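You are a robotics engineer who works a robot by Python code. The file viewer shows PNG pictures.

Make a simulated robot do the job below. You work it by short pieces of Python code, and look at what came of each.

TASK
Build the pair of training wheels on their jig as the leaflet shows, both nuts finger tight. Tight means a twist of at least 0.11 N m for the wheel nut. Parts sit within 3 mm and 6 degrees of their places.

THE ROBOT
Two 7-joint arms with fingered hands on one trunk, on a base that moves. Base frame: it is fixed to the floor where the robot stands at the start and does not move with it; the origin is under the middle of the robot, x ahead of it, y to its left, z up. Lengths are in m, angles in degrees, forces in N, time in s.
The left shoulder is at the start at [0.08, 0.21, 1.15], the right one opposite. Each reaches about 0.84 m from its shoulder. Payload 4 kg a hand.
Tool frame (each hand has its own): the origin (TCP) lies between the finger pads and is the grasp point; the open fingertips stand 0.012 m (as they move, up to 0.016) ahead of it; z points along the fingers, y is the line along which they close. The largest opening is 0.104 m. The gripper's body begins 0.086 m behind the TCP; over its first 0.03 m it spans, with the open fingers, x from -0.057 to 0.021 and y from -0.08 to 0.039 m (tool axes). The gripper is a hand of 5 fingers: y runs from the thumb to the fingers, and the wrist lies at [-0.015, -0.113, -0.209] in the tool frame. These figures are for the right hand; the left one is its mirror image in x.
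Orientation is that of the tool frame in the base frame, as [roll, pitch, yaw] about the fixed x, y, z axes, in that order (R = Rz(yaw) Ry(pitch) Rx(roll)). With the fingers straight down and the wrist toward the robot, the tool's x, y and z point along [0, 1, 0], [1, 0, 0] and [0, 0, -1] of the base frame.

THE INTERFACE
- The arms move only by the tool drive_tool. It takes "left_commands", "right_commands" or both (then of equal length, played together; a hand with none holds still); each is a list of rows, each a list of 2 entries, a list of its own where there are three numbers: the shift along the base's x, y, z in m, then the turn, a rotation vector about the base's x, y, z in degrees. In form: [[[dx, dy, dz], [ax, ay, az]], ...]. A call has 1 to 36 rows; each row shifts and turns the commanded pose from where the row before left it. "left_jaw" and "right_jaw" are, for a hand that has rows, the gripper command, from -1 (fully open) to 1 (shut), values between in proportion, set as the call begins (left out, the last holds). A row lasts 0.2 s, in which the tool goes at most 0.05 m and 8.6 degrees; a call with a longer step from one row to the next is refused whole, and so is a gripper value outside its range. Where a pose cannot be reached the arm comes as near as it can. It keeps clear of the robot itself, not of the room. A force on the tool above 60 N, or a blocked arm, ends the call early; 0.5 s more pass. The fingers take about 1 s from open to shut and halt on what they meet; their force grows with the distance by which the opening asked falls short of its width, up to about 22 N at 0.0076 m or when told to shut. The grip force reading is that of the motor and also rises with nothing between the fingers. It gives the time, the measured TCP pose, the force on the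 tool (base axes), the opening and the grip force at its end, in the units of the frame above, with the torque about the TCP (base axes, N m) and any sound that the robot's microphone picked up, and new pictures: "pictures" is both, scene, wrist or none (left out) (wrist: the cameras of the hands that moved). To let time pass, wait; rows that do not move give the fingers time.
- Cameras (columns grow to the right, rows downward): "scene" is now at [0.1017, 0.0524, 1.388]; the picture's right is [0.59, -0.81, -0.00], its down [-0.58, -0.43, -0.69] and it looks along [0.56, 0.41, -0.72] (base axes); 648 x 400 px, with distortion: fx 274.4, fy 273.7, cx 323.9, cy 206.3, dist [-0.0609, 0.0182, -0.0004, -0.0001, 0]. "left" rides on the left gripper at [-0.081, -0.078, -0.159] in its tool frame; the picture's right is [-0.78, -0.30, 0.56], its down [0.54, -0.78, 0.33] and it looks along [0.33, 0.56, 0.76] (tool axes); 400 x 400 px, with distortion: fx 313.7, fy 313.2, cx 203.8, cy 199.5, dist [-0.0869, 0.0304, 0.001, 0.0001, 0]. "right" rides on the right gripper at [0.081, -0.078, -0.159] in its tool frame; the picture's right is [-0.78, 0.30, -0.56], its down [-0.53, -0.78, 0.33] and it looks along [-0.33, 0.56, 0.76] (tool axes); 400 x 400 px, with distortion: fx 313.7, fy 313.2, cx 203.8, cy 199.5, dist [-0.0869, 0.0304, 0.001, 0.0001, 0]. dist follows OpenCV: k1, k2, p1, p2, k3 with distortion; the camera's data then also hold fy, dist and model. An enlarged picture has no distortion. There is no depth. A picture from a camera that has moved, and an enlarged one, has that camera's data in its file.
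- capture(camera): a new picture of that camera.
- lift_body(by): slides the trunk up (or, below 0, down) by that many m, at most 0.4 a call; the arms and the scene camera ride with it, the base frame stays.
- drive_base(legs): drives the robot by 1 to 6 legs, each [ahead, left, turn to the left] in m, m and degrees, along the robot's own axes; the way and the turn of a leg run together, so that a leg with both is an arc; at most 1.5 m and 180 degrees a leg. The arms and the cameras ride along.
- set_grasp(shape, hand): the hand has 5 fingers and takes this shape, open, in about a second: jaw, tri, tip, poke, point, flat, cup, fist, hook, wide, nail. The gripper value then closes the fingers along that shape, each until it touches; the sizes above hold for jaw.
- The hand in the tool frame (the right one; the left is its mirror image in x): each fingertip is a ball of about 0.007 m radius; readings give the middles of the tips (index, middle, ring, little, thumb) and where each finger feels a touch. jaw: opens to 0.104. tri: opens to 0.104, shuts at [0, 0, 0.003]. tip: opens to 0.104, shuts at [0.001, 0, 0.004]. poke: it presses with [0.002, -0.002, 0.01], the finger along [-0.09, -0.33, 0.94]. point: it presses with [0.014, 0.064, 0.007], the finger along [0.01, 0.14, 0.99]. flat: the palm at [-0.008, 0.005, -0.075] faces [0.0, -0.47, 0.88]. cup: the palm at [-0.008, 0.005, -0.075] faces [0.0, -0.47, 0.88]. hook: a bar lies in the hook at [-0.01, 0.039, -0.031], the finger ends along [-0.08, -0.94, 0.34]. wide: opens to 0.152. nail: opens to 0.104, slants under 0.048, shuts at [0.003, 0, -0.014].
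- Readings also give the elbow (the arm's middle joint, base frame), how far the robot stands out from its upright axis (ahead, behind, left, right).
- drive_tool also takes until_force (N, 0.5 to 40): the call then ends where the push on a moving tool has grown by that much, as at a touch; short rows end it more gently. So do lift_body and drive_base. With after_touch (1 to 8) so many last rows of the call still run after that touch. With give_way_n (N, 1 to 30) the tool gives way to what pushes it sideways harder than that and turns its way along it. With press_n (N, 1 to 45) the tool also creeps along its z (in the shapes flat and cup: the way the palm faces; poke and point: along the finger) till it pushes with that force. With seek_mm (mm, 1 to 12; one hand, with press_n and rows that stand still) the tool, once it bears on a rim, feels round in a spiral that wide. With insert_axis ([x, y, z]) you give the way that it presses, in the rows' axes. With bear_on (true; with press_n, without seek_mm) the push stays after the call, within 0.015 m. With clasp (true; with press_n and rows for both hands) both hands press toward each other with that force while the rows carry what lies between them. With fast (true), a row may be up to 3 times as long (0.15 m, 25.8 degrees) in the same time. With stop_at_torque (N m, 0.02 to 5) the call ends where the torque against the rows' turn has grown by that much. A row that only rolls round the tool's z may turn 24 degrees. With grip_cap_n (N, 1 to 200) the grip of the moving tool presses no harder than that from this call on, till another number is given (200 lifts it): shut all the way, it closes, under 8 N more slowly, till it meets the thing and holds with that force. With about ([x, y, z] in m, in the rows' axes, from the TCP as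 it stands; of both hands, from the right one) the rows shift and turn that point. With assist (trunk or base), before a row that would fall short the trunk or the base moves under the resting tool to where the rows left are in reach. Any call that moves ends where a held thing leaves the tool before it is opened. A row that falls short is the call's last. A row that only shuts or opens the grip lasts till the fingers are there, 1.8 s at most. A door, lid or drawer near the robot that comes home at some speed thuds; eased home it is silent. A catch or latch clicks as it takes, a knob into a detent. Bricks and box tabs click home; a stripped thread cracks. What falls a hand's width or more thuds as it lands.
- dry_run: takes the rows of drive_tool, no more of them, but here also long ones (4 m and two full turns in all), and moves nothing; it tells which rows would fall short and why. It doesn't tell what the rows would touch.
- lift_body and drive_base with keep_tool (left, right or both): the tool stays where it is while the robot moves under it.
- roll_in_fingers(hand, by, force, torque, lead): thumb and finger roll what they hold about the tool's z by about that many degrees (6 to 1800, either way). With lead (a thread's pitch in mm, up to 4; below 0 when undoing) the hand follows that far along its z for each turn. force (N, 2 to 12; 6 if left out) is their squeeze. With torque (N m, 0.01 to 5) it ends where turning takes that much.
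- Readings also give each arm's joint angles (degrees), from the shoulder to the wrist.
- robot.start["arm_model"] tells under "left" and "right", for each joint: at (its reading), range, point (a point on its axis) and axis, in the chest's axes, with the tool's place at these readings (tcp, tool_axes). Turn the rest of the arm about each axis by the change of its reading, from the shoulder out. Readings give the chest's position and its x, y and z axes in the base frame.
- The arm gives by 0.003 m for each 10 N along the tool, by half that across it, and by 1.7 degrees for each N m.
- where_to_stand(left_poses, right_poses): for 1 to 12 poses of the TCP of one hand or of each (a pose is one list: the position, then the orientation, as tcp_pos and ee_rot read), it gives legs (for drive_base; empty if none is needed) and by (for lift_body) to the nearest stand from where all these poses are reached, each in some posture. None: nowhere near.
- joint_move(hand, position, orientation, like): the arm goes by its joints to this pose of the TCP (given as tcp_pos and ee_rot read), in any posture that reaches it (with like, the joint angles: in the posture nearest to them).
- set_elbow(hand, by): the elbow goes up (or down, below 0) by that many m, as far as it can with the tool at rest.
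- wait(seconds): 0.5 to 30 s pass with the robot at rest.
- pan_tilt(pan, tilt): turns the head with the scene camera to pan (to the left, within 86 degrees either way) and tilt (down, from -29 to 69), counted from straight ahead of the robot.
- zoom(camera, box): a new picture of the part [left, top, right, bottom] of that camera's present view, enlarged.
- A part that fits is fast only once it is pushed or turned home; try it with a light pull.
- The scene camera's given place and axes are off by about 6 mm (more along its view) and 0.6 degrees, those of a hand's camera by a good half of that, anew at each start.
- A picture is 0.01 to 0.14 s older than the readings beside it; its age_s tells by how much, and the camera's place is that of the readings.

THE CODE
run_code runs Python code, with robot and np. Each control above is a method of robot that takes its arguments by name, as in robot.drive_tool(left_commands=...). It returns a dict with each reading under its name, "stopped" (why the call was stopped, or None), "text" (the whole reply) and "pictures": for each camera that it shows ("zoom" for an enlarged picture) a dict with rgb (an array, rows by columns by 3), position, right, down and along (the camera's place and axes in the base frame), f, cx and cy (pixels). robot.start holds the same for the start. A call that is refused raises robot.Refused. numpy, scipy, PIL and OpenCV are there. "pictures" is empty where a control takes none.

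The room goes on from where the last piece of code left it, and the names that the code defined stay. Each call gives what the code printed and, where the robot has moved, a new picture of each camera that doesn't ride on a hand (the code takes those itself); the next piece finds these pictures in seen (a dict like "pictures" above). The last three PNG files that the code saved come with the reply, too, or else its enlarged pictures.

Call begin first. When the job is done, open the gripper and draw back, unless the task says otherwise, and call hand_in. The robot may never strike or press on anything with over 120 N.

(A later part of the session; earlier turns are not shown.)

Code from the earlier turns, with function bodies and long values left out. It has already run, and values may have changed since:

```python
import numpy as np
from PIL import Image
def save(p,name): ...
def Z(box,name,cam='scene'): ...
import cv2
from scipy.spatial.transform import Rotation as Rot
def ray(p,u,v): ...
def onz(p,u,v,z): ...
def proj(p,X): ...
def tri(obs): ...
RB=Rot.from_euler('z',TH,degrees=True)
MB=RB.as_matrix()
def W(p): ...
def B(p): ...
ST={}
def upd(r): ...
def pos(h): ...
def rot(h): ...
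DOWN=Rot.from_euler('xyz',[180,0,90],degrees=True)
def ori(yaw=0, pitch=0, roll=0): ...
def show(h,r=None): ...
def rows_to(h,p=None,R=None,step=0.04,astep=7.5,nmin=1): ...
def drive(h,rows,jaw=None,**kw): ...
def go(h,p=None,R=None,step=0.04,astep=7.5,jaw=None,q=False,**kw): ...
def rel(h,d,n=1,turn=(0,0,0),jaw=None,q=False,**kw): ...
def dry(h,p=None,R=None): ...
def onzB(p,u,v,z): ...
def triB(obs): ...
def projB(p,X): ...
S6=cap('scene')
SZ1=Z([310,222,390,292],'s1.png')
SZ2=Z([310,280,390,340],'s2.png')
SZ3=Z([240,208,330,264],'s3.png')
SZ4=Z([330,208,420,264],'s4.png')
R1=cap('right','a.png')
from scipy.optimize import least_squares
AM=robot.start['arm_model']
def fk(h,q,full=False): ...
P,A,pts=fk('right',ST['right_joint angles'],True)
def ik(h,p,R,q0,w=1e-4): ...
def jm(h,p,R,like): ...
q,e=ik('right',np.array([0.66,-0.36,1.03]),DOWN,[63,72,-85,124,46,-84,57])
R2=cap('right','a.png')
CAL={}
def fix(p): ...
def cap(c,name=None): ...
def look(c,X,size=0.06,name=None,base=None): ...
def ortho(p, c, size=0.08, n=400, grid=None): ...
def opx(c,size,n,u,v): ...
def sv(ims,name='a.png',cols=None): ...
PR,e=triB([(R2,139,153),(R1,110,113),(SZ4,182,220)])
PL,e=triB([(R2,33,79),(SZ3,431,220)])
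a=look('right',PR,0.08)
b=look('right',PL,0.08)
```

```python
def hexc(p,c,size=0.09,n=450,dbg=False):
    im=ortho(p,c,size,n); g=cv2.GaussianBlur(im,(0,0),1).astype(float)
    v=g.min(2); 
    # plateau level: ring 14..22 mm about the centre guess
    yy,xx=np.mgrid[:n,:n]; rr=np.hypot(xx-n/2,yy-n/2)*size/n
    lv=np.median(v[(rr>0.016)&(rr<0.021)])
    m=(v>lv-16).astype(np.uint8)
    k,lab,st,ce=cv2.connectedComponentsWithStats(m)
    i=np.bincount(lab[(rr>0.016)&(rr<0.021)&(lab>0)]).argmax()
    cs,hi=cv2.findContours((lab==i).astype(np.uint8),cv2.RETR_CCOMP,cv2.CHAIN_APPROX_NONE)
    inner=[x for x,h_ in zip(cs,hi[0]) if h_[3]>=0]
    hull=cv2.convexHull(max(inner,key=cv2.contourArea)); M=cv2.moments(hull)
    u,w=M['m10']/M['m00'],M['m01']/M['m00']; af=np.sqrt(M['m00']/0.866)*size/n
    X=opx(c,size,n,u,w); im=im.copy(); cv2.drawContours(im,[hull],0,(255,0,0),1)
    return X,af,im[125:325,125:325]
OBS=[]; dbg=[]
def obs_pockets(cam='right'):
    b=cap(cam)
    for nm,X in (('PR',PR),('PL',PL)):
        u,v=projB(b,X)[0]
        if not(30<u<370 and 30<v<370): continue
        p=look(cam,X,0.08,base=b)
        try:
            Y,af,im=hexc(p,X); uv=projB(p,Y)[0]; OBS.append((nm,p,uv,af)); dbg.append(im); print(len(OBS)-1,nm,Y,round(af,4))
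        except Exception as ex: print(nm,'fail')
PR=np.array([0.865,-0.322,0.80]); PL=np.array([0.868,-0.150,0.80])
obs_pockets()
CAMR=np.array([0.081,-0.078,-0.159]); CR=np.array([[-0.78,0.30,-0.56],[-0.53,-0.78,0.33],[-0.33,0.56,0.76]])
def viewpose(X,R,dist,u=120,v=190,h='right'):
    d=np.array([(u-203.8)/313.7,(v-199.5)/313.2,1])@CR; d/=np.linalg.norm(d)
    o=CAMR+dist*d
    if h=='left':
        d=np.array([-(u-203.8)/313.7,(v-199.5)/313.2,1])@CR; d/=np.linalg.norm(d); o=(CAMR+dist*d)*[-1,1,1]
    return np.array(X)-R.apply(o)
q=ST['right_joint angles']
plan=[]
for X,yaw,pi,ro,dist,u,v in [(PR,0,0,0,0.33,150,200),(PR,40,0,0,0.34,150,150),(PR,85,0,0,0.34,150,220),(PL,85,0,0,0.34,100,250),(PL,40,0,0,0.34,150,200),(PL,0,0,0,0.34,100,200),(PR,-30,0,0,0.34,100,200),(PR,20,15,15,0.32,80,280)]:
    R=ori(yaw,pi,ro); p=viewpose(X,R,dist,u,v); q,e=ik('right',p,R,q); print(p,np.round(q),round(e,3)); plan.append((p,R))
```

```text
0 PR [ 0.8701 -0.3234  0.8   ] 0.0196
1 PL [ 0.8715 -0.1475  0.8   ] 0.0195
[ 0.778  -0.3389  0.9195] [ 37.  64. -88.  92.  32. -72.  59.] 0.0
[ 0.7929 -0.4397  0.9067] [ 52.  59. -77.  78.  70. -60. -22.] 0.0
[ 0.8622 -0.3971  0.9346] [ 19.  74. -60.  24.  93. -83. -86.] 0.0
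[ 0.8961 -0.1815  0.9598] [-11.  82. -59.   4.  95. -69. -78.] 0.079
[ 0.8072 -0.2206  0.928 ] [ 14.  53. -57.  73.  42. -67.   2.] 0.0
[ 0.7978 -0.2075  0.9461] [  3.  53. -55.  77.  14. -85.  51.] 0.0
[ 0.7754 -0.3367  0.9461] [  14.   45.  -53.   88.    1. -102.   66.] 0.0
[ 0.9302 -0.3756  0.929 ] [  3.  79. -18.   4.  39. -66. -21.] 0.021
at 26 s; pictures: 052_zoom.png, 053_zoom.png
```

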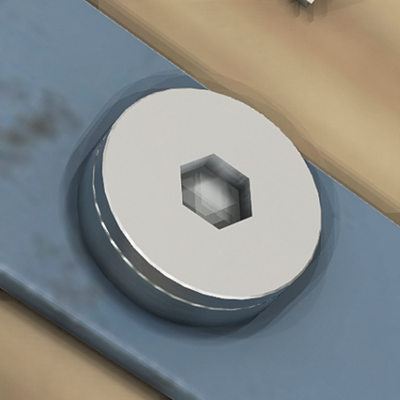

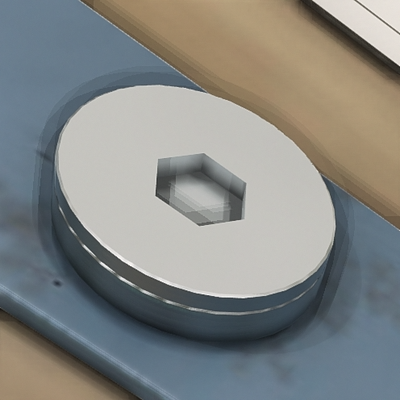

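```python
for p,R in [([0.778,-0.339,0.95],ori(0)),([0.785,-0.44,0.96],ori(40)),([0.84,-0.40,0.96],ori(80)),([0.80,-0.23,0.95],ori(40)),([0.79,-0.20,0.95],ori(0)),([0.77,-0.33,0.95],ori(-35)),([0.80,-0.36,0.95],ori(10,15,-15)),([0.76,-0.30,0.95],ori(0,-20,15))]:
    r=go('right',p,R); robot.wait(seconds=0.5)
    if r['stopped']: break
    obs_pockets()
sv(dbg,'a.png',5); print(ST['right_joint angles'])
```

```text
right t 27.7 pos [ 0.7767 -0.3382  0.947 ] rpy [-0.1  0.  -0.2] F [-0.5  0.5  0.3] M [ 0.01 -0.02  0.03] open 0.1035 gf 0.3 stop None
    ["right joints allow a turn about the tool's z of: [140.0, -160.0]"]
2 PR [ 0.8639 -0.3269  0.8   ] 0.02
right t 29.9 pos [ 0.7862 -0.439   0.963 ] rpy [ 0.   0.2 40.1] F [ 0.1  0.3 -0.2] M [-0.01  0.02 -0.03] open 0.1035 gf 0.1 stop None
    ["right joints allow a turn about the tool's z of: [200.0, -110.0]"]
3 PR [ 0.8636 -0.3123  0.8   ] 0.0198
4 PL [ 0.865  -0.1337  0.8   ] 0.0194
right t 32.1 pos [ 0.8387 -0.4004  0.9613] rpy [ 0.1 -0.1 80.2] F [ 0.5 -0.4  0.6] M [ 0.01 -0.   -0.01] open 0.1035 gf 0.1 stop None
    ["right joints allow a turn about the tool's z of: [200.0, -30.0]"]
5 PR [ 0.8564 -0.3075  0.8   ] 0.0198
6 PL [ 0.8568 -0.1281  0.8   ] 0.0123
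right t 34.3 pos [ 0.8008 -0.2329  0.9495] rpy [-0.3 -0.3 40. ] F [0.  0.  0.5] M [-0.04 -0.01  0.01] open 0.1035 gf 0.0 stop None
    ["right joints allow a turn about the tool's z of: [140.0, -90.0]"]
7 PR [ 0.8692 -0.3194  0.8   ] 0.0207
8 PL [ 0.8644 -0.1499  0.8   ] 0.0199
right t 36.5 pos [ 0.7921 -0.1971  0.9488] rpy [0.1 0.1 0. ] F [-0.9 -0.5  0.5] M [ 0.02 -0.01  0.  ] open 0.1035 gf 0.1 stop None
    ["right joints allow a turn about the tool's z of: [90.0, -130.0]"]
9 PR [ 0.8529 -0.2978  0.8   ] 0.0013
10 PL [ 0.865 -0.161  0.8  ] 0.0199
right t 38.4 pos [ 0.7688 -0.3296  0.9516] rpy [ -0.1   0.  -35.2] F [0.3 0.4 0.2] M [-0.04  0.01 -0.04] open 0.1035 gf 0.0 stop None
    ["right joints allow a turn about the tool's z of: [110.0, -200.0]"]
11 PR [ 0.8605 -0.3322  0.8   ] 0.0199
right t 40.6 pos [ 0.8012 -0.3602  0.9489] rpy [-15.   15.5  10.1] F [-0.9  0.4 -1. ] M [ 0.02 -0.03  0.04] open 0.1035 gf 0.0 stop None
    ["right joints allow a turn about the tool's z of: [100.0, -90.0]"]
12 PR [ 0.8595 -0.3273  0.8   ] 0.02
right t 43.0 pos [ 0.7583 -0.2991  0.9516] rpy [ 15.2 -20.4  -0.5] F [-0.3  0.1 -0.8] M [0.02 0.01 0.  ] open 0.1035 gf 0.0 stop None
    ["right joints allow a turn about the tool's z of: [80.0, -230.0]"]
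13 PR [ 0.8754 -0.3267  0.8   ] 0.0202
14 PL [ 0.8766 -0.1449  0.8   ] 0.0202
[50.7, 52.8, -97.0, 109.1, 5.7, -56.8, 74.2]
at 43 s; pictures: scene, a.png
```

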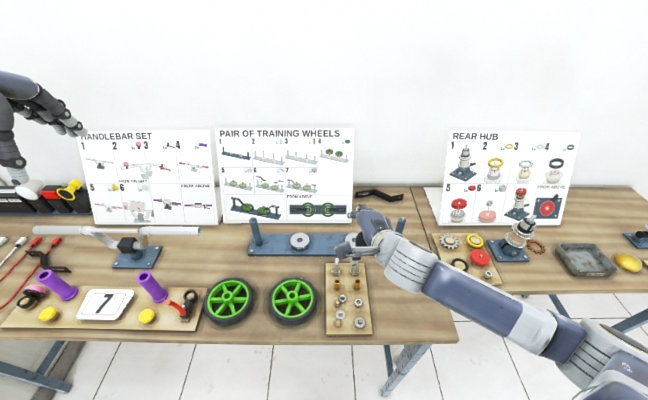

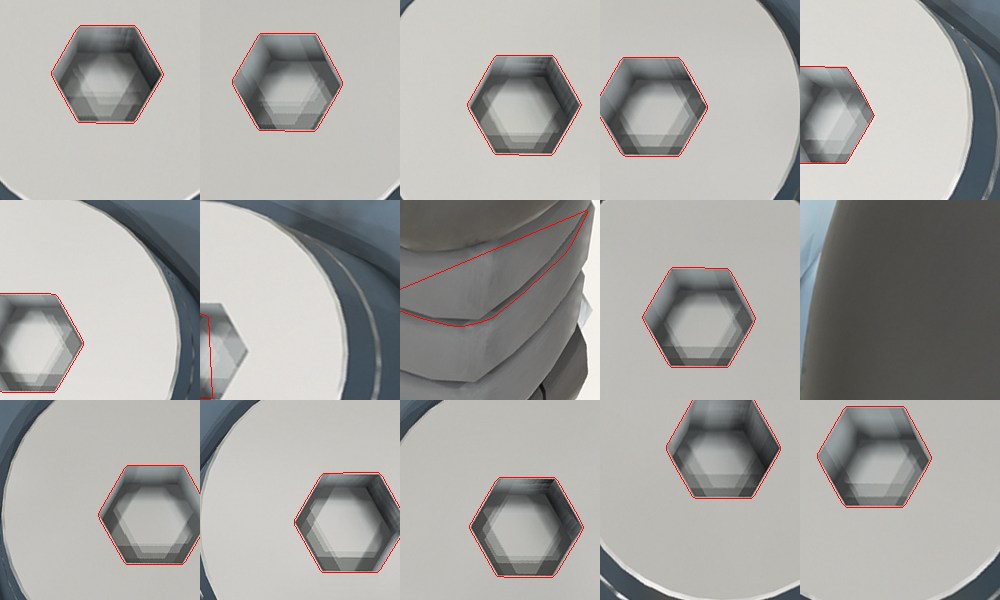

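```python
good=[o for i,o in enumerate(OBS) if i not in (6,7,9)]
def raw(p): return p.get('raw',p)
def adj(p,rv,t):
    p=raw(p); Rc=np.array([p['right'],p['down'],p['along']]).T
    Rn=Rc@Rot.from_rotvec(rv).as_matrix(); q=dict(p); q['position']=np.array(p['position'])+Rc@t; q['right'],q['down'],q['along']=Rn.T; return q
def res(x,prior=True):
    P={'PR':x[6:9],'PL':np.r_[x[9:11],x[8]]}; out=[]
    for nm,p,uv,af in good:
        q=adj(p,x[:3],x[3:6]); o,d=ray(q,*uv); v=W(P[nm])-o; e=v-d*(v@d)
        out+= [e@q['right']/0.0005,e@q['down']/0.0005]
    if prior: out+=list(x[:3]/0.007)+list(x[3:6]/0.004)
    return np.array(out)
s=least_squares(res,np.r_[np.zeros(6),PR,PL[:2]],x_scale=0.001)
print(np.degrees(s.x[:3]),s.x[3:6],s.x[6:]); print(np.round(res(s.x,False).reshape(-1,2)*0.5,2).T)
print(np.sqrt(np.diag(np.linalg.inv(s.jac.T@s.jac))))
```

```text
[-0.1848  0.0457  0.0285] [ 0.0021  0.001  -0.003 ] [ 0.8489 -0.323   0.8274  0.8502 -0.1587]
[[-0.01  0.01  0.37 -0.07  0.07 -0.64  0.62 -0.55 -0.07  0.46 -0.39  0.26]
 [ 0.36  0.53 -0.58 -1.08 -0.62  0.44  0.01 -0.13 -0.08  0.44  0.19  0.52]]
[0.0035 0.0033 0.0022 0.0012 0.0011 0.0011 0.0003 0.0004 0.0011 0.0005 0.0005]
at 43 s; pictures: none, as the robot has not moved
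```

```python
CAL['right']=(s.x[:3].copy(),s.x[3:6].copy()); PR=s.x[6:9].copy(); PL=np.r_[s.x[9:11],s.x[8]]
print(hexc(fix(raw(OBS[2][1])),PR)[:2])
for nm,uv in dict(bl=(337,273),br=(355,273),sl=(338,288),sr=(358,288),nl=(343,299),nr=(360,304),wl=(341,314),wr=(361,323)).items(): print(nm,onzB(S6,*uv,0.815))
TV=[]
for R,X,u,v in [(ori(0),[0.69,-0.30,0.815],110,200),(ori(70),[0.69,-0.30,0.815],110,200),(ori(-30),[0.69,-0.30,0.815],110,200)]:
    p=viewpose(X,R,0.33,u,v); go('right',p,R); robot.wait(seconds=0.5)
    b=cap('right'); TV.append([b]+[look('right',[x,-0.30,0.82],0.11,base=b) for x in (0.745,0.66)])
sv(sum(TV,[]),'a.png',3)
```

```text
(array([ 0.8481, -0.323 ,  0.8274]), np.float64(0.01844660229577958))
bl [ 0.7366 -0.2565  0.815 ]
br [ 0.7367 -0.3054  0.815 ]
sl [ 0.6918 -0.2578  0.815 ]
sr [ 0.6918 -0.3099  0.815 ]
nl [ 0.6612 -0.2695  0.815 ]
nr [ 0.6478 -0.3114  0.815 ]
wl [ 0.6221 -0.2629  0.815 ]
wr [ 0.5999 -0.3097  0.815 ]
right t 44.7 pos [ 0.6212 -0.3529  0.9531] rpy [ 0.2 -0.1  0.2] F [ 0.2  0.5 -0.5] M [ 0.02  0.01 -0.02] open 0.1036 gf 0.0 stop None
    ["right joints allow a turn about the tool's z of: [90.0, -240.0]"]
right t 47.5 pos [ 0.7122 -0.3828  0.944 ] rpy [ 0.1  0.3 69.9] F [-0.   0.2  0.6] M [ 0.    0.01 -0.03] open 0.1036 gf 0.1 stop None
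    ["right joints allow a turn about the tool's z of: [190.0, -140.0]"]
right t 51.3 pos [ 0.6045 -0.3074  0.9499] rpy [ -0.2   0.  -30.1] F [-0.4  0.2  0.3] M [ 0.03 -0.   -0.02] open 0.1036 gf 0.1 stop None
    ["right joints allow a turn about the tool's z of: [50.0, -80.0]"]
at 52 s; pictures: scene, a.png
```

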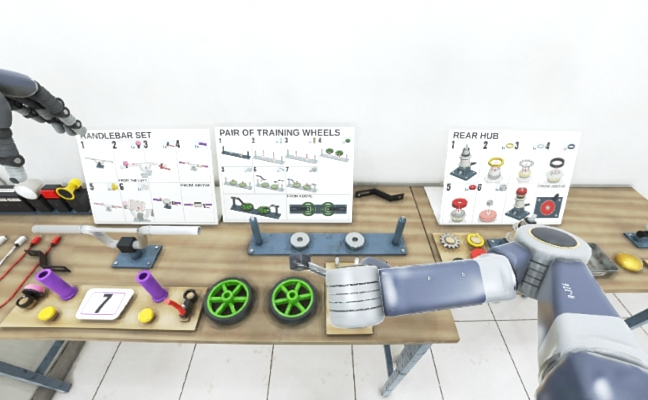

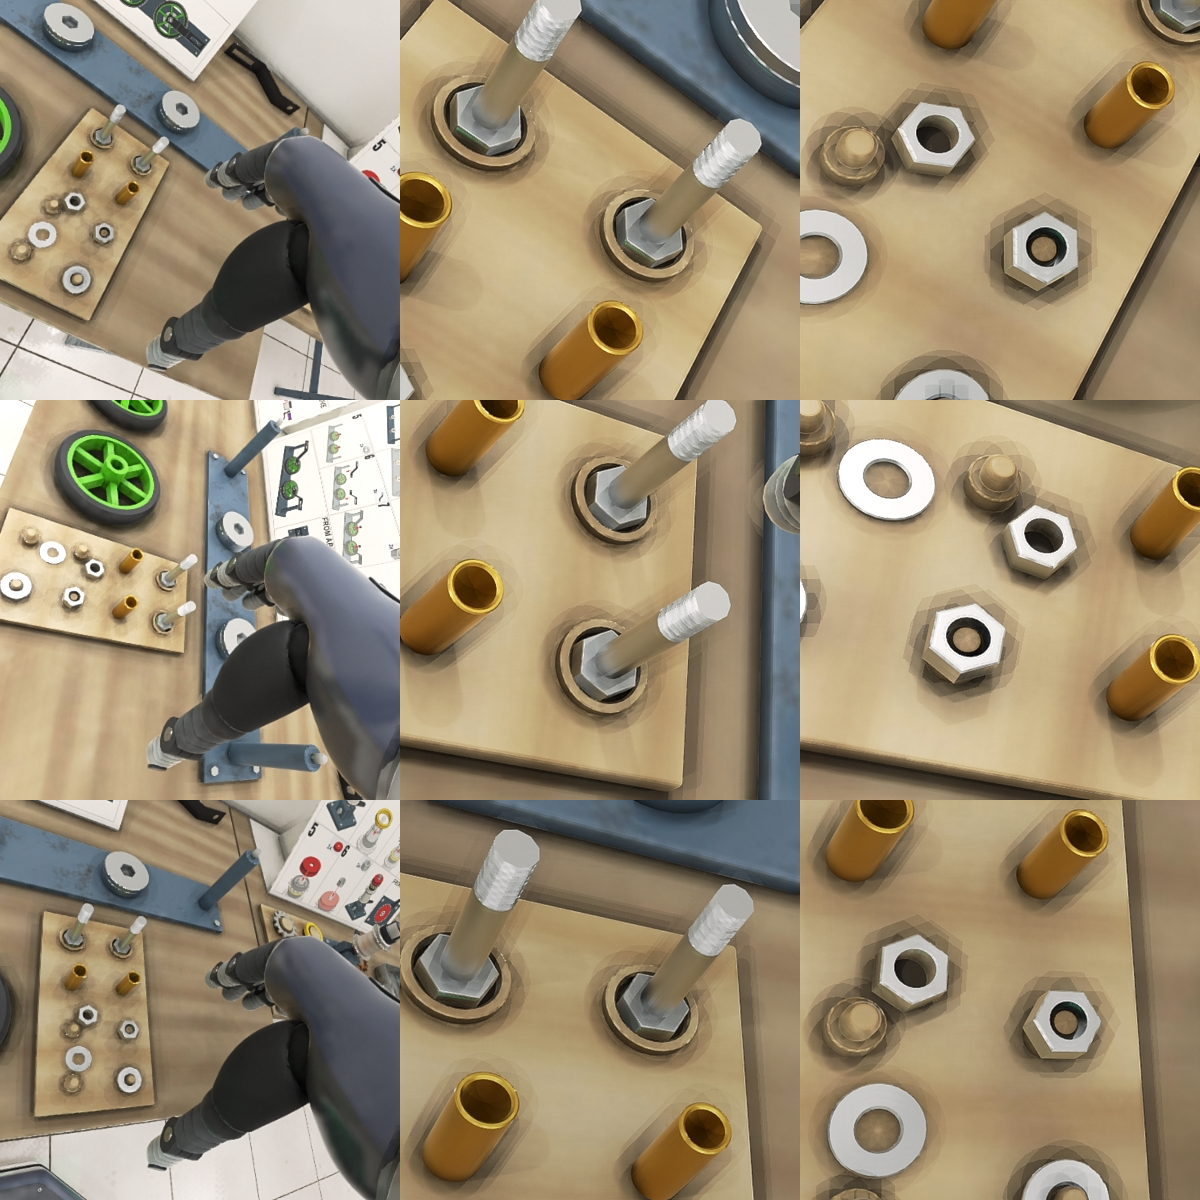

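```python
F={}
def T(nm,l):
    X,e=triB(l); F[nm]=X; print(nm,X,e); return X
T('boltR',[(TV[0][1],339,137),(TV[1][1],310,202),(TV[2][1],335,102)])
T('boltL',[(TV[0][1],159,5),(TV[1][1],315,16),(TV[2][1],116,49)])
T('slR',[(TV[0][1],216,326),(TV[1][1],75,186),(TV[2][1],303,327),(TV[0][2],349,86),(TV[1][2],374,258),(TV[2][2],285,34)])
T('slL',[(TV[0][1],24,199),(TV[2][1],87,300)])
T('nutR',[(TV[0][2],246,246),(TV[1][2],168,237),(TV[2][2],268,219)])
T('nutL',[(TV[0][2],137,132),(TV[1][2],242,136),(TV[2][2],114,168)])
T('washL',[(TV[0][2],15,257),(TV[1][2],86,78),(TV[2][2],77,331)])
T('washR',[(TV[0][0],76,279),(TV[1][0],15,186),(TV[2][0],129,279)])
T('traycorner',[(TV[0][1],361,228),(TV[1][1],282,378),(TV[2][1],336,150)])
ims=[]
for nm in ('boltR','boltL'):
    for k in range(3):
        c=F[nm].copy(); c[2]=0.817; ims.append(ortho(TV[k][1],c,0.04,300,0.005))
sv(ims,'a.png',3)
```

```text
boltR [ 0.7503 -0.3156  0.8698] [0.0007, 0.0004, 0.0006]
boltL [ 0.7504 -0.2635  0.8699] [0.0003, 0.0006, 0.0007]
slR [ 0.7    -0.3152  0.8445] [0.0004, 0.0002, 0.0006, 0.0005, 0.0003, 0.0004]
slL [ 0.7008 -0.2633  0.8449] [0.0001, 0.0001]
nutR [ 0.652  -0.3148  0.8264] [0.0002, 0.0004, 0.0005]
nutL [ 0.6675 -0.2766  0.818 ] [0.0004, 0.0006, 0.0004]
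washL [ 0.6262 -0.2689  0.8108] [0.0004, 0.0001, 0.0005]
washR [ 0.6036 -0.3143  0.8173] [0.0005, 0.0009, 0.0012]
traycorner [ 0.7764 -0.3439  0.8116] [0.0004, 0.0009, 0.0005]
at 52 s; pictures: a.png
```

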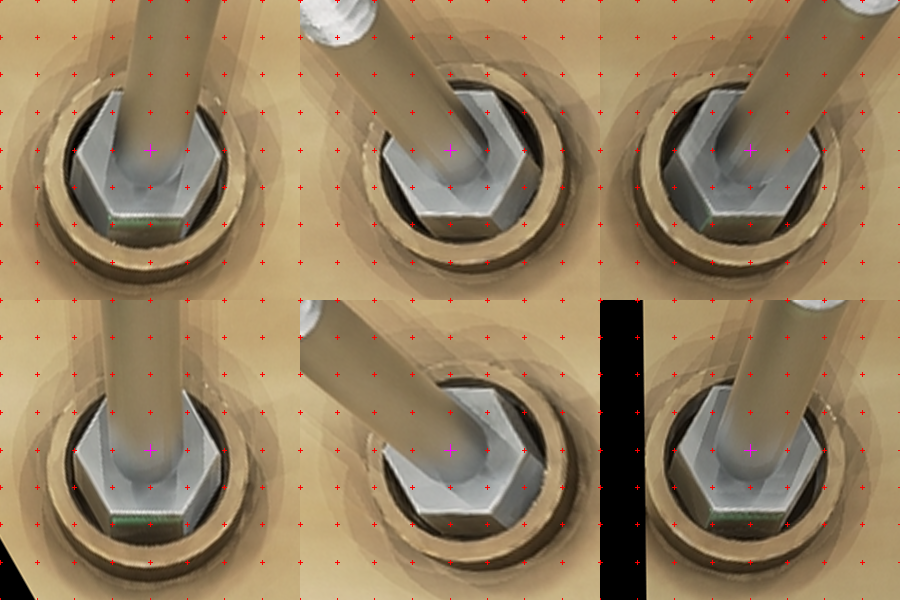

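```python
go('right',[0.72,-0.32,0.95],ori(0))
def jawv(w,full=0.104): return float(np.clip(1-2*w/full,-1,1))
def grip(h,w=None,jaw=None,n=1,q=False,**kw):
    r=drive(h,[[[0,0,0],[0,0,0]]]*n,jawv(w) if jaw is None else jaw,**kw)
    if not q: show(h,r); print('   tips',ST[h+'_fingertips'])
    return r
ims=[]
for sh in ('tri','tip','nail'):
    r=upd(robot.set_grasp(shape=sh,hand='right')); print(sh); 
    grip('right',0.03); ims.append(cap('right')); grip('right',0.01); ims.append(cap('right'))
sv(ims,'a.png',2)
```

```text
right t 53.2 pos [ 0.7195 -0.3194  0.9512] rpy [-0.2  0.4 -0. ] F [ 1.   0.2 -0.2] M [-0.02  0.01  0.01] open 0.1036 gf 0.0 stop None
    ["right joints allow a turn about the tool's z of: [120.0, -210.0]"]
tri
right t 56.0 pos [ 0.7168 -0.3184  0.9504] rpy [-0.1  0.3 -0.2] F [-0.1 -0.2 -0.5] M [-0.01 -0.03  0.02] open 0.0307 gf 0.1 stop None
    ['left_mean force: [-0.08, 0.21, 0.01]', 'right_mean force: [-0.03, -0.05, -0.09]', "right joints allow a turn about the tool's z of: [120.0, -210.0]"]
   tips [[0.009, 0.0224, 0.0037], [-0.0084, 0.0222, 0.0049], [-0.0249, -0.006, -0.0549], [-0.0372, -0.0076, -0.0617], [-0.0005, -0.0231, 0.0023]]
right t 57.3 pos [ 0.7168 -0.3184  0.9504] rpy [ 0.   0.3 -0.2] F [-0.2 -0.1  0.2] M [0.02 0.   0.  ] open 0.0114 gf 0.0 stop None
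    ['left_mean force: [0.15, -0.08, -0.07]', 'right_mean force: [0.09, 0.0, 0.01]', "right joints allow a turn about the tool's z of: [120.0, -210.0]"]
   tips [[0.0082, 0.0075, 0.0014], [-0.0092, 0.0077, 0.0017], [-0.0255, -0.007, -0.058], [-0.0348, -0.0079, -0.0636], [0.0005, -0.0052, 0.0]]
tip
right t 59.9 pos [ 0.7168 -0.3184  0.9504] rpy [-0.1  0.3 -0.2] F [-0.1  0.2  0.2] M [ 0.04  0.01 -0.03] open 0.0281 gf 0.0 stop None
    ['left_mean force: [-0.06, 0.07, 0.06]', 'right_mean force: [0.3, -0.09, -0.03]', "right joints allow a turn about the tool's z of: [120.0, -210.0]"]
   tips [[0.0004, 0.0213, 0.0042], [-0.0086, -0.0025, -0.0478], [-0.0256, -0.0068, -0.0547], [-0.0363, -0.0083, -0.0609], [-0.0004, -0.0228, 0.0025]]
right t 61.3 pos [ 0.7168 -0.3184  0.9504] rpy [ 0.   0.3 -0.2] F [ 0.2 -0.2 -0.9] M [-0.04 -0.01  0.01] open 0.0087 gf 0.0 stop None
    ['left_mean force: [-0.01, 0.14, -0.04]', 'right_mean force: [-0.14, -0.14, -0.08]', "right joints allow a turn about the tool's z of: [120.0, -210.0]"]
   tips [[0.0012, 0.0109, 0.0046], [-0.009, -0.0043, -0.0474], [-0.0256, -0.0068, -0.0547], [-0.0363, -0.0079, -0.0623], [0.0003, -0.0113, 0.0031]]
nail
right t 64.1 pos [ 0.7168 -0.3184  0.9504] rpy [-0.1  0.3 -0.2] F [ 0.4  0.2 -0.3] M [ 0.02 -0.02  0.  ] open 0.0311 gf 0.1 stop None
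    ['left_mean force: [-0.16, -0.01, -0.2]', 'right_mean force: [0.07, -0.01, -0.01]', "right joints allow a turn about the tool's z of: [120.0, -210.0]"]
   tips [[0.0024, 0.0226, -0.0138], [-0.009, -0.0043, -0.0474], [-0.0256, -0.0068, -0.0547], [-0.0363, -0.0079, -0.0623], [0.0013, -0.0239, -0.014]]
right t 65.5 pos [ 0.7168 -0.3184  0.9504] rpy [ 0.   0.3 -0.2] F [ 0.2 -0.3  0.2] M [-0.   -0.01  0.01] open 0.0096 gf 0.0 stop None
    ['left_mean force: [0.28, -0.12, 0.14]', 'right_mean force: [0.21, 0.2, -0.06]', "right joints allow a turn about the tool's z of: [120.0, -210.0]"]
   tips [[0.0024, 0.0107, -0.0138], [-0.0083, -0.004, -0.0477], [-0.0252, -0.0065, -0.0557], [-0.0363, -0.0079, -0.0623], [0.0029, -0.0135, -0.0163]]
at 66 s; pictures: scene, a.png
```

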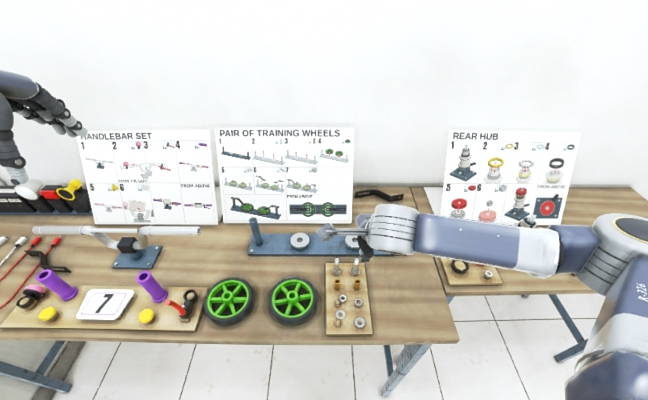

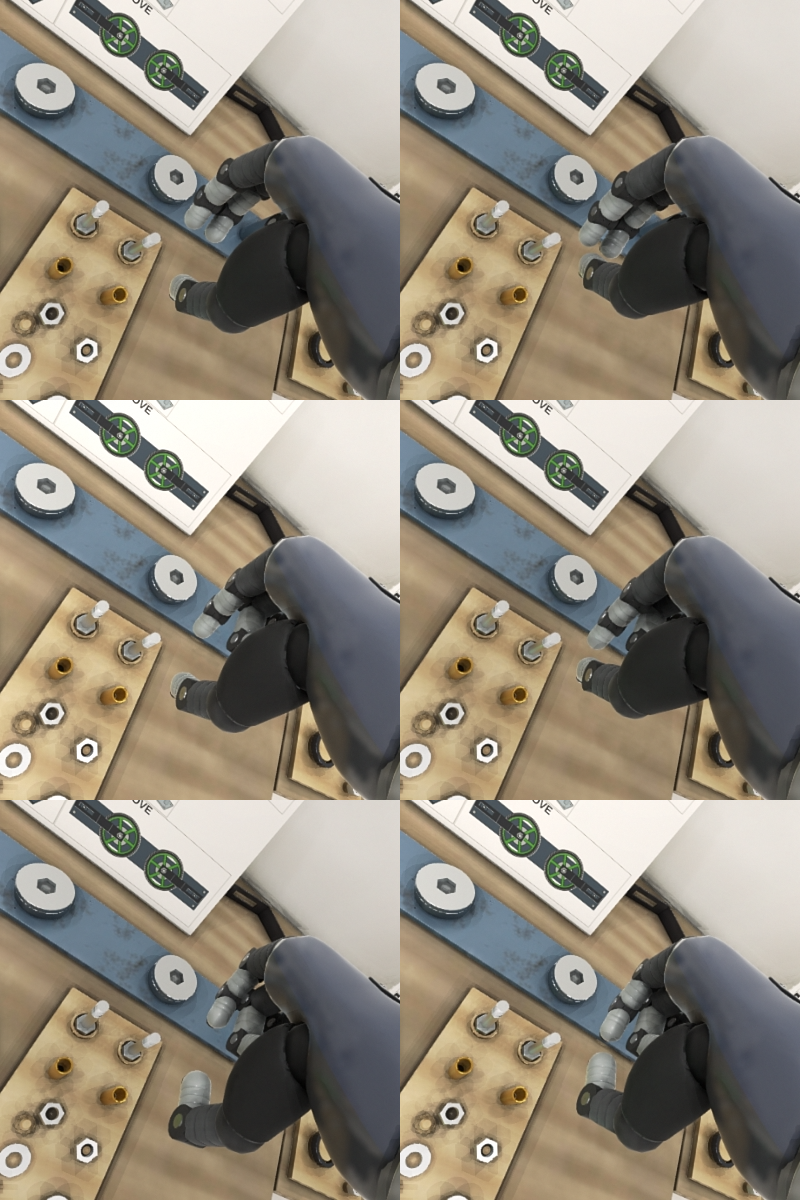

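```python
def settle(h,n=2):
    return upd(robot.wait(seconds=0.5))
def goto(h,p=None,R=None,step=0.04,tol=0.0004,it=3,q=False,**kw):
    p=pos(h) if p is None else np.array(p,float); R=rot(h) if R is None else R
    r=go(h,p,R,step,q=True,**kw)
    for i in range(it):
        if r['stopped']: break
        settle(h)
        e=np.linalg.norm(p-pos(h)); a=np.degrees((R*rot(h).inv()).magnitude())
        if e<tol and a<0.4: break
        if e>0.012: print('far off',e); break
        r=go(h,p,R,step,q=True,**kw)
    else: settle(h)
    ST['stopped']=r['stopped']
    if not q: show(h,r if r['stopped'] else None)
    return r
upd(robot.set_grasp(shape='tri',hand='right')); grip('right',0.032)
bR=F['boltR']
goto('right',[bR[0]-0.001,bR[1],0.89],ori(0))
a=look('right',[bR[0],bR[1],0.87],0.09); b=look('scene',[bR[0],bR[1],0.87],0.12); sv([a,b])
```

```text
right t 68.4 pos [ 0.7168 -0.3184  0.9504] rpy [-0.1  0.3 -0.2] F [-0.2 -0.2 -0.2] M [ 0.01  0.   -0.02] open 0.0318 gf 0.0 stop None
    ['left_mean force: [-0.14, 0.08, 0.02]', 'right_mean force: [0.05, -0.01, -0.11]', "right joints allow a turn about the tool's z of: [120.0, -210.0]"]
   tips [[0.009, 0.0239, 0.0039], [-0.0096, 0.0231, 0.0037], [-0.0255, -0.0072, -0.0555], [-0.0373, -0.0082, -0.0618], [-0.0001, -0.0231, 0.0029]]
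right t 73.4 pos [ 0.7489 -0.3152  0.8881] rpy [-0.3  0.1 -0.3] F [ 1.1 -0.4  0.4] M [-0.04 -0.01  0.  ] open 0.0321 gf 0.0 stop None
at 73 s; pictures: scene, a.png
```

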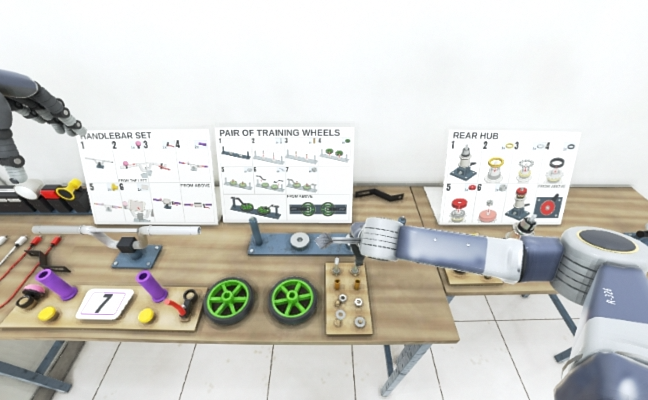

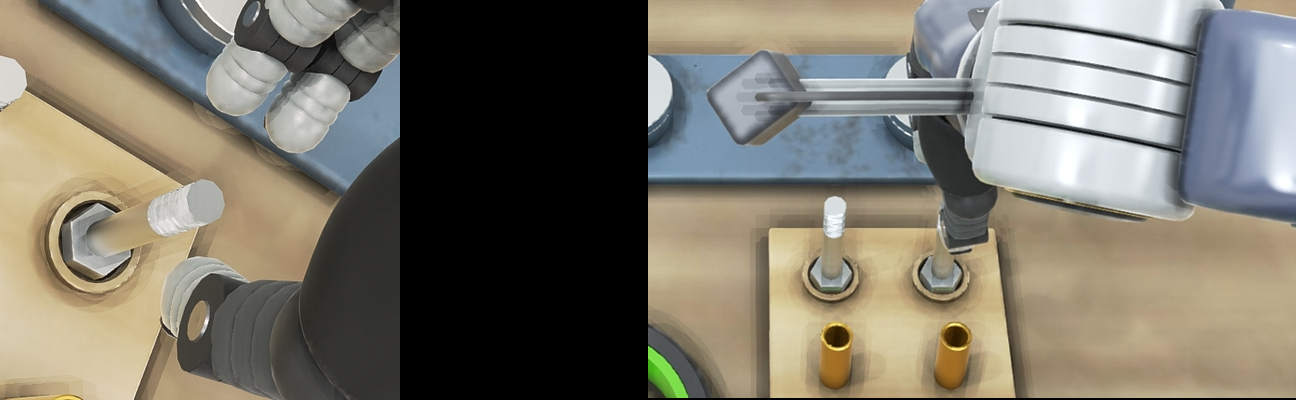

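```python
def tipsB(h): return pos(h)+rot(h).apply(np.array(ST[h+'_fingertips']))
def over(p,pts,rad=None,col=(255,0,0)):
    im=np.asarray(p['rgb'] if isinstance(p,dict) else p).astype(np.uint8).copy()
    for X in np.atleast_2d(pts):
        u,v=projB(p,X)[0]
        if not np.isfinite(u+v) or abs(u)>5000 or abs(v)>5000: continue
        cv2.drawMarker(im,(int(round(u)),int(round(v))),col,cv2.MARKER_CROSS,10,1)
        if rad: cv2.circle(im,(int(round(u)),int(round(v))),int(round(rad*p['f']/((W(X)-p['position'])@p['along']))),col,1)
    q=dict(p); q['rgb']=im; return q
sv([over(over(a,tipsB('right')[[0,1,4]],0.007),bR,0.005,(0,0,255))])
for d in ([0,0,0.002],[0,0,0.001],[0,0,0.001],[0,0,-0.001],[0.001,0,0],[0,0.001,0],[-0.001,0,0],[0,-0.001,0]):
    rel('right',d,q=True); p1=pos('right'); settle('right'); print(d,p1,pos('right'))
```

```text
[0, 0, 0.002] [ 0.7487 -0.3156  0.89  ] [ 0.7489 -0.3156  0.89  ]
[0, 0, 0.001] [ 0.7478 -0.3162  0.8915] [ 0.7476 -0.3162  0.8916]
[0, 0, 0.001] [ 0.7479 -0.3161  0.8919] [ 0.7482 -0.3161  0.892 ]
[0, 0, -0.001] [ 0.7468 -0.3163  0.8922] [ 0.7468 -0.3163  0.8922]
[0.001, 0, 0] [ 0.7486 -0.3162  0.8909] [ 0.7486 -0.3161  0.8909]
[0, 0.001, 0] [ 0.7496 -0.3153  0.8915] [ 0.7495 -0.3153  0.8915]
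[-0.001, 0, 0] [ 0.7492 -0.3136  0.8908] [ 0.7494 -0.314   0.8913]
[0, -0.001, 0] [ 0.7479 -0.3159  0.8909] [ 0.7477 -0.3162  0.8911]
at 82 s; pictures: scene, a.png
```

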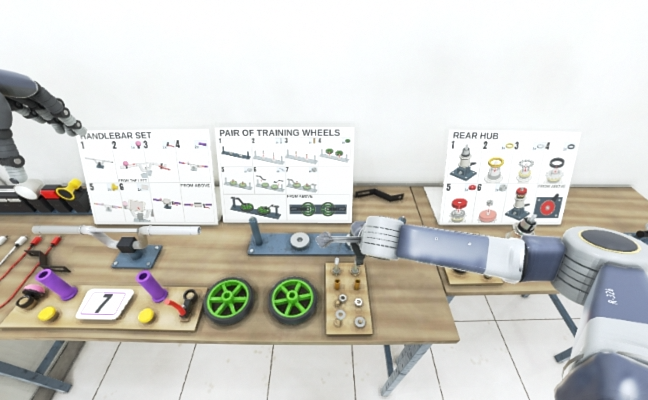

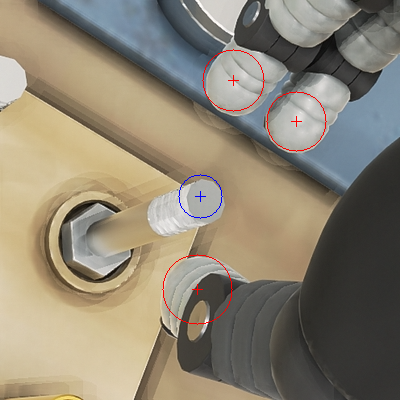

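```python
def goto(h,p=None,R=None,step=0.04,tol=0.0007,it=4,q=False,**kw):
    p=pos(h) if p is None else np.array(p,float); R=rot(h) if R is None else R
    r=go(h,p,R,step,q=True,**kw)
    for i in range(it+1):
        if r['stopped']: break
        settle(h)
        e=p-pos(h); a=(R*rot(h).inv()).as_rotvec(degrees=True)
        if (np.abs(e).max()<tol and np.linalg.norm(a)<0.6) or i==it: break
        if np.linalg.norm(e)>0.012: print('far off',e); break
        g=0.9 if np.linalg.norm(e)>0.003 else 0.6
        r=rel(h,e*g,1,a*0.6,q=True,**kw)
    ST['stopped']=r['stopped']
    if not q: show(h,r if r['stopped'] else None)
    return r
goto('right',[bR[0]-0.001,bR[1],0.858],ori(0),step=0.01)
r=grip('right',jaw=1,grip_cap_n=10,n=3); print(r['text'])
a=look('right',[bR[0],bR[1],0.845],0.09); b=look('scene',[bR[0],bR[1],0.85],0.12); sv([a,b])
```

```text
right t 87.1 pos [ 0.7478 -0.3172  0.8584] rpy [0.2 0.2 0.2] F [ 0.8  0.7 -0.3] M [ 0.01 -0.03  0.  ] open 0.0321 gf 0.1 stop None
right t 89.0 pos [ 0.748  -0.3169  0.8583] rpy [0.2 0.2 0.2] F [ 0.4  0.  -0.1] M [ 0.03 -0.03 -0.02] open 0.0015 gf 7.2 stop None
    ['left_mean force: [0.05, 0.0, 0.01]', 'right_mean force: [-0.13, -0.03, 0.11]', 'right_touch: [[0.0045, 0.0071, 0.0036], [-0.0048, 0.0046, 0.001], -, -, [-0.0006, 0.0004, 0.0017]]', "right joints allow a turn about the tool's z of: [140.0, -40.0]"]
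   tips [[0.0086, 0.0096, 0.0043], [-0.0093, 0.0011, 0.0021], [-0.0248, -0.0068, -0.0614], [-0.0358, -0.0077, -0.0673], [-0.0001, -0.0063, 0.0027]]
t: 89.0
left_tcp_pos: [0.5312, 0.4342, 1.2621]
left_ee_rot: [-179.9, 0.1, 115.6]
left_ft_force: [-0.4, -0.6, -1.0]
left_mean force: [0.05, 0.0, 0.01]
left_moment: [-0.03, -0.04, -0.01]
left_opening: 0.1039
left_finger_force: 0.0
left_shape: jaw
left_fingertips: [[-0.0058, 0.0579, 0.0027], [0.0109, 0.0589, 0.0032], [0.0277, 0.06, 0.0], [0.043, 0.0563, -0.0194], [-0.0004, -0.0586, 0.0025]]
left_joint angles: [63.4, 89.7, -29.4, 89.9, 72.4, -115.4, 13.8]
left_elbow: [0.2715, 0.4181, 1.2117]
right_tcp_pos: [0.8116, 0.0346, 0.8583]
right_ee_rot: [-179.8, -0.2, 115.6]
right_ft_force: [0.4, 0.2, -0.1]
right_mean force: [-0.13, -0.03, 0.11]
right_moment: [0.04, -0.01, -0.02]
right_opening: 0.0015
right_finger_force: 7.2
right_shape: tri
right_fingertips: [[0.0086, 0.0096, 0.0043], [-0.0093, 0.0011, 0.0021], [-0.0248, -0.0068, -0.0614], [-0.0358, -0.0077, -0.0673], [-0.0001, -0.0063, 0.0027]]
right_touch: [[0.0045, 0.0071, 0.0036], [-0.0048, 0.0046, 0.001], -, -, [-0.0006, 0.0004, 0.0017]]
right_joint angles: [33.9, 70.8, -106.9, 93.7, 31.4, -63.5, 79.1]
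right_elbow: [0.7369, -0.3244, 1.1384]
right joints allow a turn about the tool's z of: [140.0, -40.0]
trunk travel left (down, up): [-0.606, 0.234]
robot x, y, heading: [0.2976, -0.1083, 25.4]
stands out: [0.572, 0.27, 0.551, 0.448]
chest position: [0.298, -0.104, 1.2311]
chest axes: [[0.9022, 0.4314, -0.0027], [-0.4314, 0.9022, -0.0008], [0.002, 0.0019, 1.0]]
head pan, tilt: [0.0, 44.9]
at 89 s; pictures: scene, a.png
```

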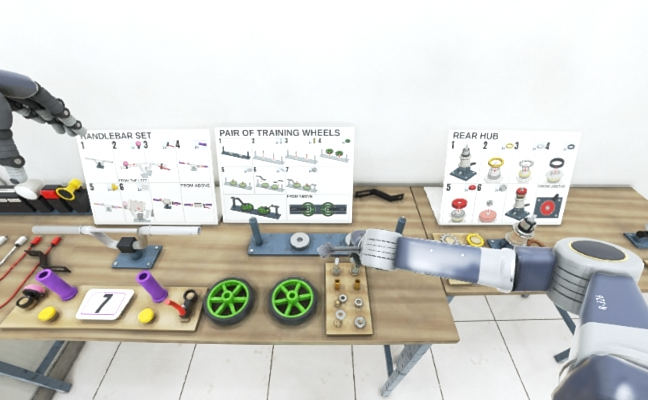

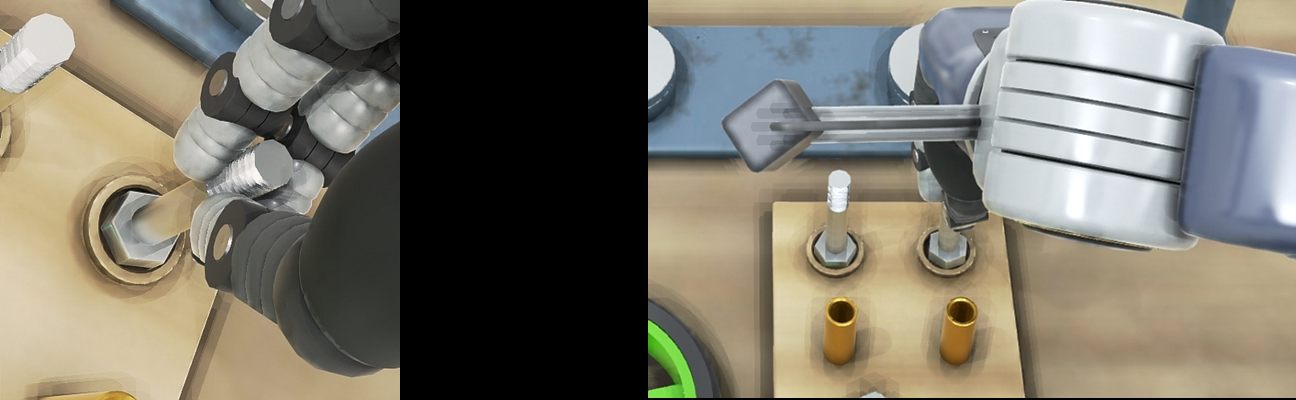

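```python
rel('right',[0,0,0.035],5); settle('right'); show('right'); print(ST['right_fingertips'],ST.get('right_touch'))
c=pos('right')-[0,0,0.02]
a=look('right',c,0.08); b=look('scene',c,0.10); sv([a,b],'a.png'); sv([SZ1,SZ2],'b.png')
```

```text
right t 90.5 pos [ 0.7483 -0.3174  0.893 ] rpy [0.1 0.2 0.2] F [ 0.2 -0.1 -0.4] M [0.02 0.02 0.03] open 0.001 gf 6.9 stop None
    ['right_touch: [[0.0054, 0.0074, 0.0049], [-0.0037, 0.0042, 0.0004], -, -, [-0.0011, 0.0003, 0.0013]]', "right joints allow a turn about the tool's z of: [130.0, -40.0]"]
right t 91.0 pos [ 0.7482 -0.3173  0.8932] rpy [0.2 0.2 0.2] F [ 1.5  0.2 -0.2] M [0.   0.01 0.02] open 0.001 gf 6.8 stop None
[[0.0086, 0.0096, 0.0043], [-0.0093, 0.0011, 0.0021], [-0.0252, -0.0035, -0.066], [-0.037, -0.0063, -0.0711], [-0.0001, -0.0063, 0.0027]] [[0.0051, 0.0071, 0.0037], [-0.0039, 0.004, 0.0011], None, None, [-0.0009, -0.0003, 0.002]]
at 91 s; pictures: scene, a.png, b.png
```

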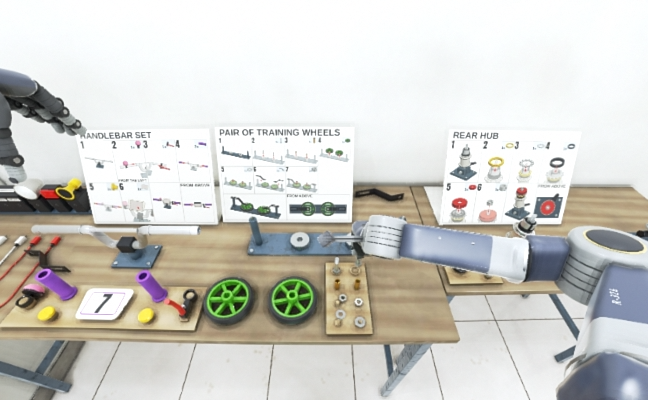

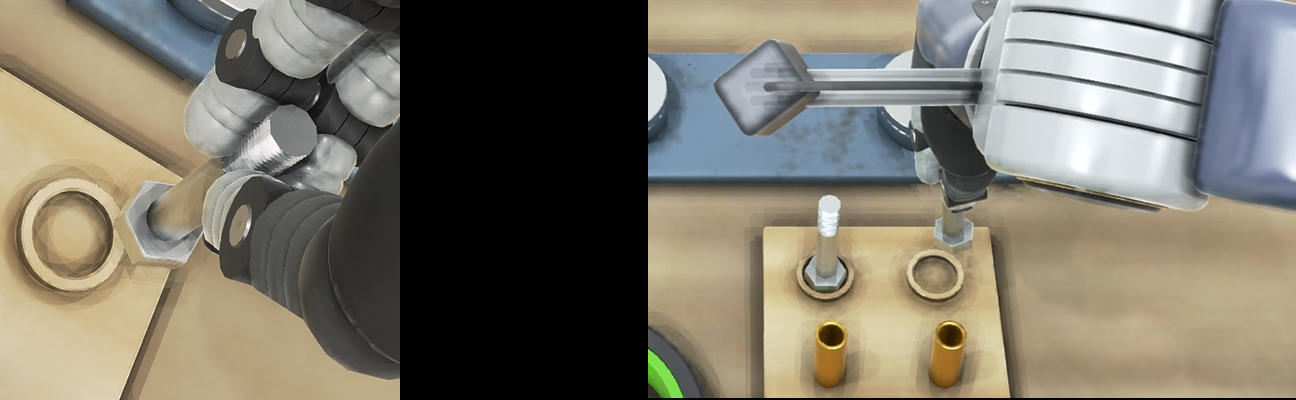

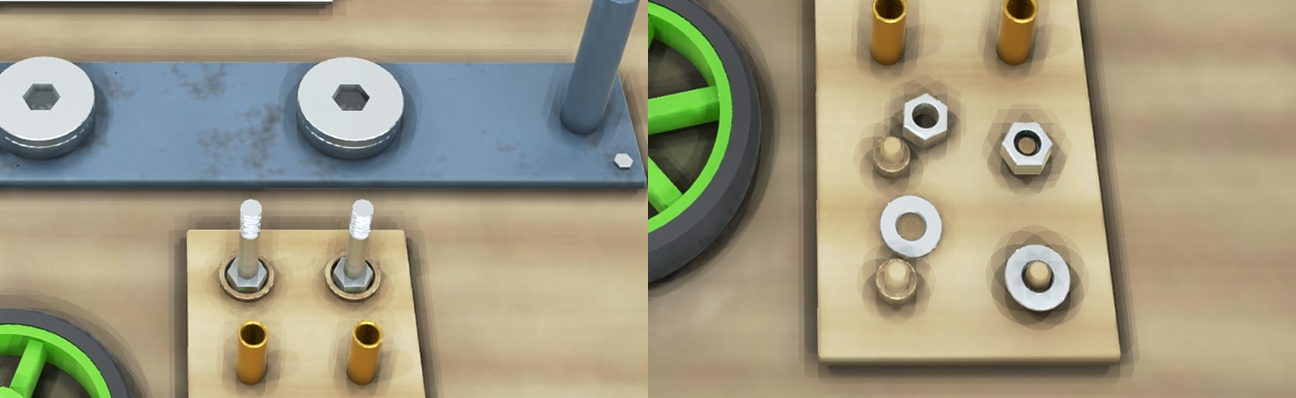

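```python
SOBS=[(SZ1,PL,(41,97)),(SZ1,PR,(351,97)),(SZ1,F['boltL'],(251.5,208)),(SZ1,F['boltR'],(363,208)),(SZ1,F['slL'],(252.5,333)),(SZ1,F['slR'],(367.5,333)),(SZ2,F['nutL'],(278,115)),(SZ2,F['nutR'],(379,142)),(SZ2,F['washL'],(263,226)),(SZ2,F['washR'],(390,277)),(SZ3,PL,(431,220)),(SZ4,PR,(182,220))]
def sres(x,prior=True):
    out=[]
    for p,X,uv in SOBS:
        q=adj(p,x[:3],x[3:6]); o,d=ray(q,*uv); v=W(X)-o; e=v-d*(v@d); out+=[e@q['right']/0.0005,e@q['down']/0.0005]
    if prior: out+=list(x[:3]/0.01)+list(x[3:6]/0.007)
    return np.array(out)
s=least_squares(sres,np.zeros(6),x_scale=0.001); print(np.degrees(s.x[:3]),s.x[3:]); print(np.round(sres(s.x,False).reshape(-1,2)*0.5,2).T)
CAL['scene']=(s.x[:3].copy(),s.x[3:].copy())
b=look('scene',c,0.10)
ims=[over(b,[F['boltL'],F['slL'],F['slR']])]
print(triB([(a,165,220),(b,306,231)]))
sv([ortho(a,[0.75,-0.317,0.852],0.05,400,0.005),ortho(b,[0.75,-0.317,0.852],0.05,400,0.005)]+ims)
```

```text
[0.18   0.7738 0.4477] [-0.0009 -0.0031 -0.0029]
[[ 0.35  0.12 -0.15 -0.09  0.46  0.05 -0.4   0.24 -0.12 -0.22 -0.19 -0.05]
 [ 0.03 -0.02  0.15 -0.09 -0.55 -0.07  0.11 -0.02  0.13  0.3   0.18 -0.16]]
(array([ 0.7416, -0.3134,  0.8618]), [0.0041, 0.0041])
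at 91 s; pictures: a.png
```

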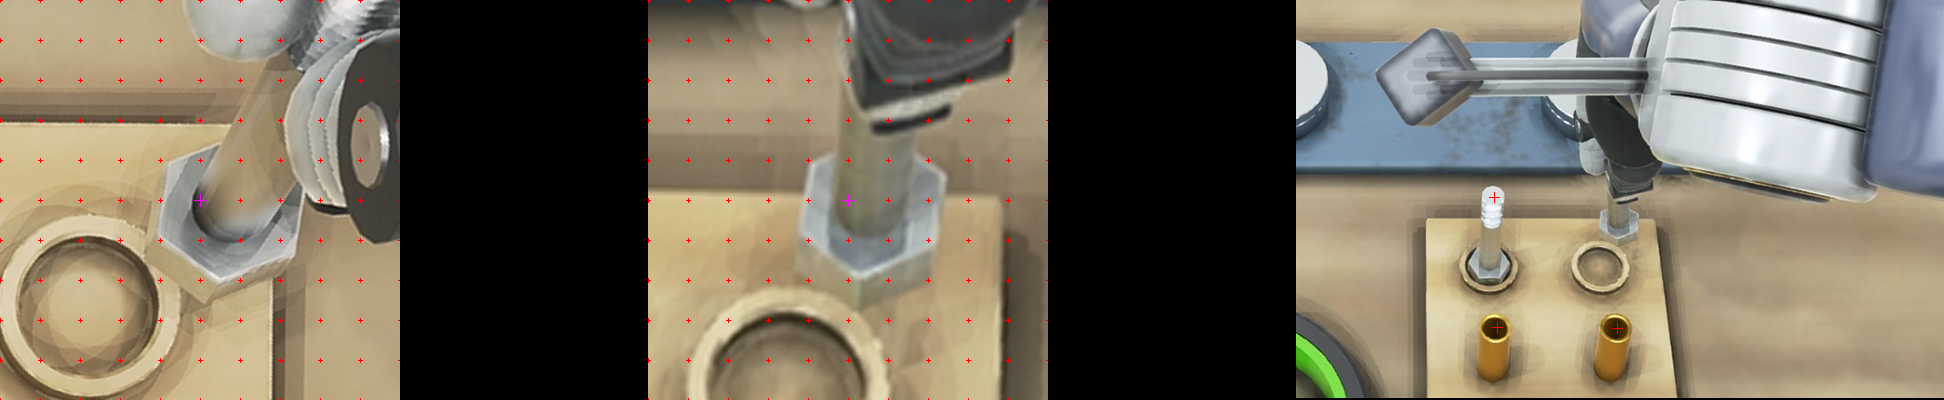

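```python
def on_sphere(p,u,v,C,L):
    o,d=ray(p,u,v); o=B(o); d=B(d); bq=d@(o-C); cq=(o-C)@(o-C)-L*L; t=-bq-np.sqrt(max(bq*bq-cq,0)); return o+t*d
Hc=np.array([0.750,-0.3207,0.852])
tip=on_sphere(a,291,130,Hc,0.053); ax=(tip-Hc)/0.053; print(tip,ax,np.degrees(np.arccos(ax[2])))
tp=tipsB('right')[[0,1,4]]; print(tp)
for t in tp: v=t-Hc; print(np.linalg.norm(v-ax*(v@ax)))
```

```text
[ 0.7545 -0.3155  0.9045] [0.085  0.0984 0.9915] 7.473149308487861
[[ 0.7578 -0.3087  0.8889]
 [ 0.7493 -0.3266  0.8911]
 [ 0.7419 -0.3174  0.8905]]
0.009483085559985447
0.010484690790604968
0.011359083782038022
at 91 s; pictures: none, as the robot has not moved
```

```python
def align(a,b=(0,0,1)):
    a=np.array(a,float);b=np.array(b,float);a/=np.linalg.norm(a);b/=np.linalg.norm(b)
    c=np.cross(a,b); s=np.linalg.norm(c)
    return Rot.from_rotvec(c/s*np.arctan2(s,a@b)) if s>1e-9 else Rot.identity()
def totool(h,X): return rot(h).inv().apply(np.array(X)-pos(h))
def fromtool(h,x): return pos(h)+rot(h).apply(x)
hT=totool('right',Hc); axT=rot('right').inv().apply(ax)
Rn=Rot.from_euler('z',-20.7,degrees=True)*align(ax)*rot('right')
tgt=PR+[0,0,0.007+0.008]
go('right',tgt+[0,0,0.02]-Rn.apply(hT),Rn,step=0.02)
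goto('right',tgt-Rn.apply(hT),Rn,step=0.01)
c=fromtool('right',hT); print(c)
a=look('right',c,0.07); b=look('scene',c,0.08); sv([a,ortho(a,c,0.05,400,0.005),ortho(b,c,0.05,400,0.005),b],cols=2)
```

```text
right t 92.5 pos [ 0.8452 -0.3223  0.9038] rpy [  5.5  -4.8 -21. ] F [-0.3 -0.3 -0.8] M [0.03 0.02 0.02] open 0.001 gf 7.0 stop None
    ['right_touch: [[0.0054, 0.0076, 0.0048], [-0.004, 0.0044, 0.0012], -, -, [-0.0004, 0.0002, 0.0016]]', "right joints allow a turn about the tool's z of: [90.0, -50.0]"]
right t 98.2 pos [ 0.8444 -0.323   0.8847] rpy [  5.9  -4.7 -20.6] F [-0.4  0.5 -0.4] M [ 0.02 -0.02 -0.02] open 0.001 gf 7.0 stop None
[ 0.8496 -0.3242  0.8437]
at 98 s; pictures: scene, a.png
```

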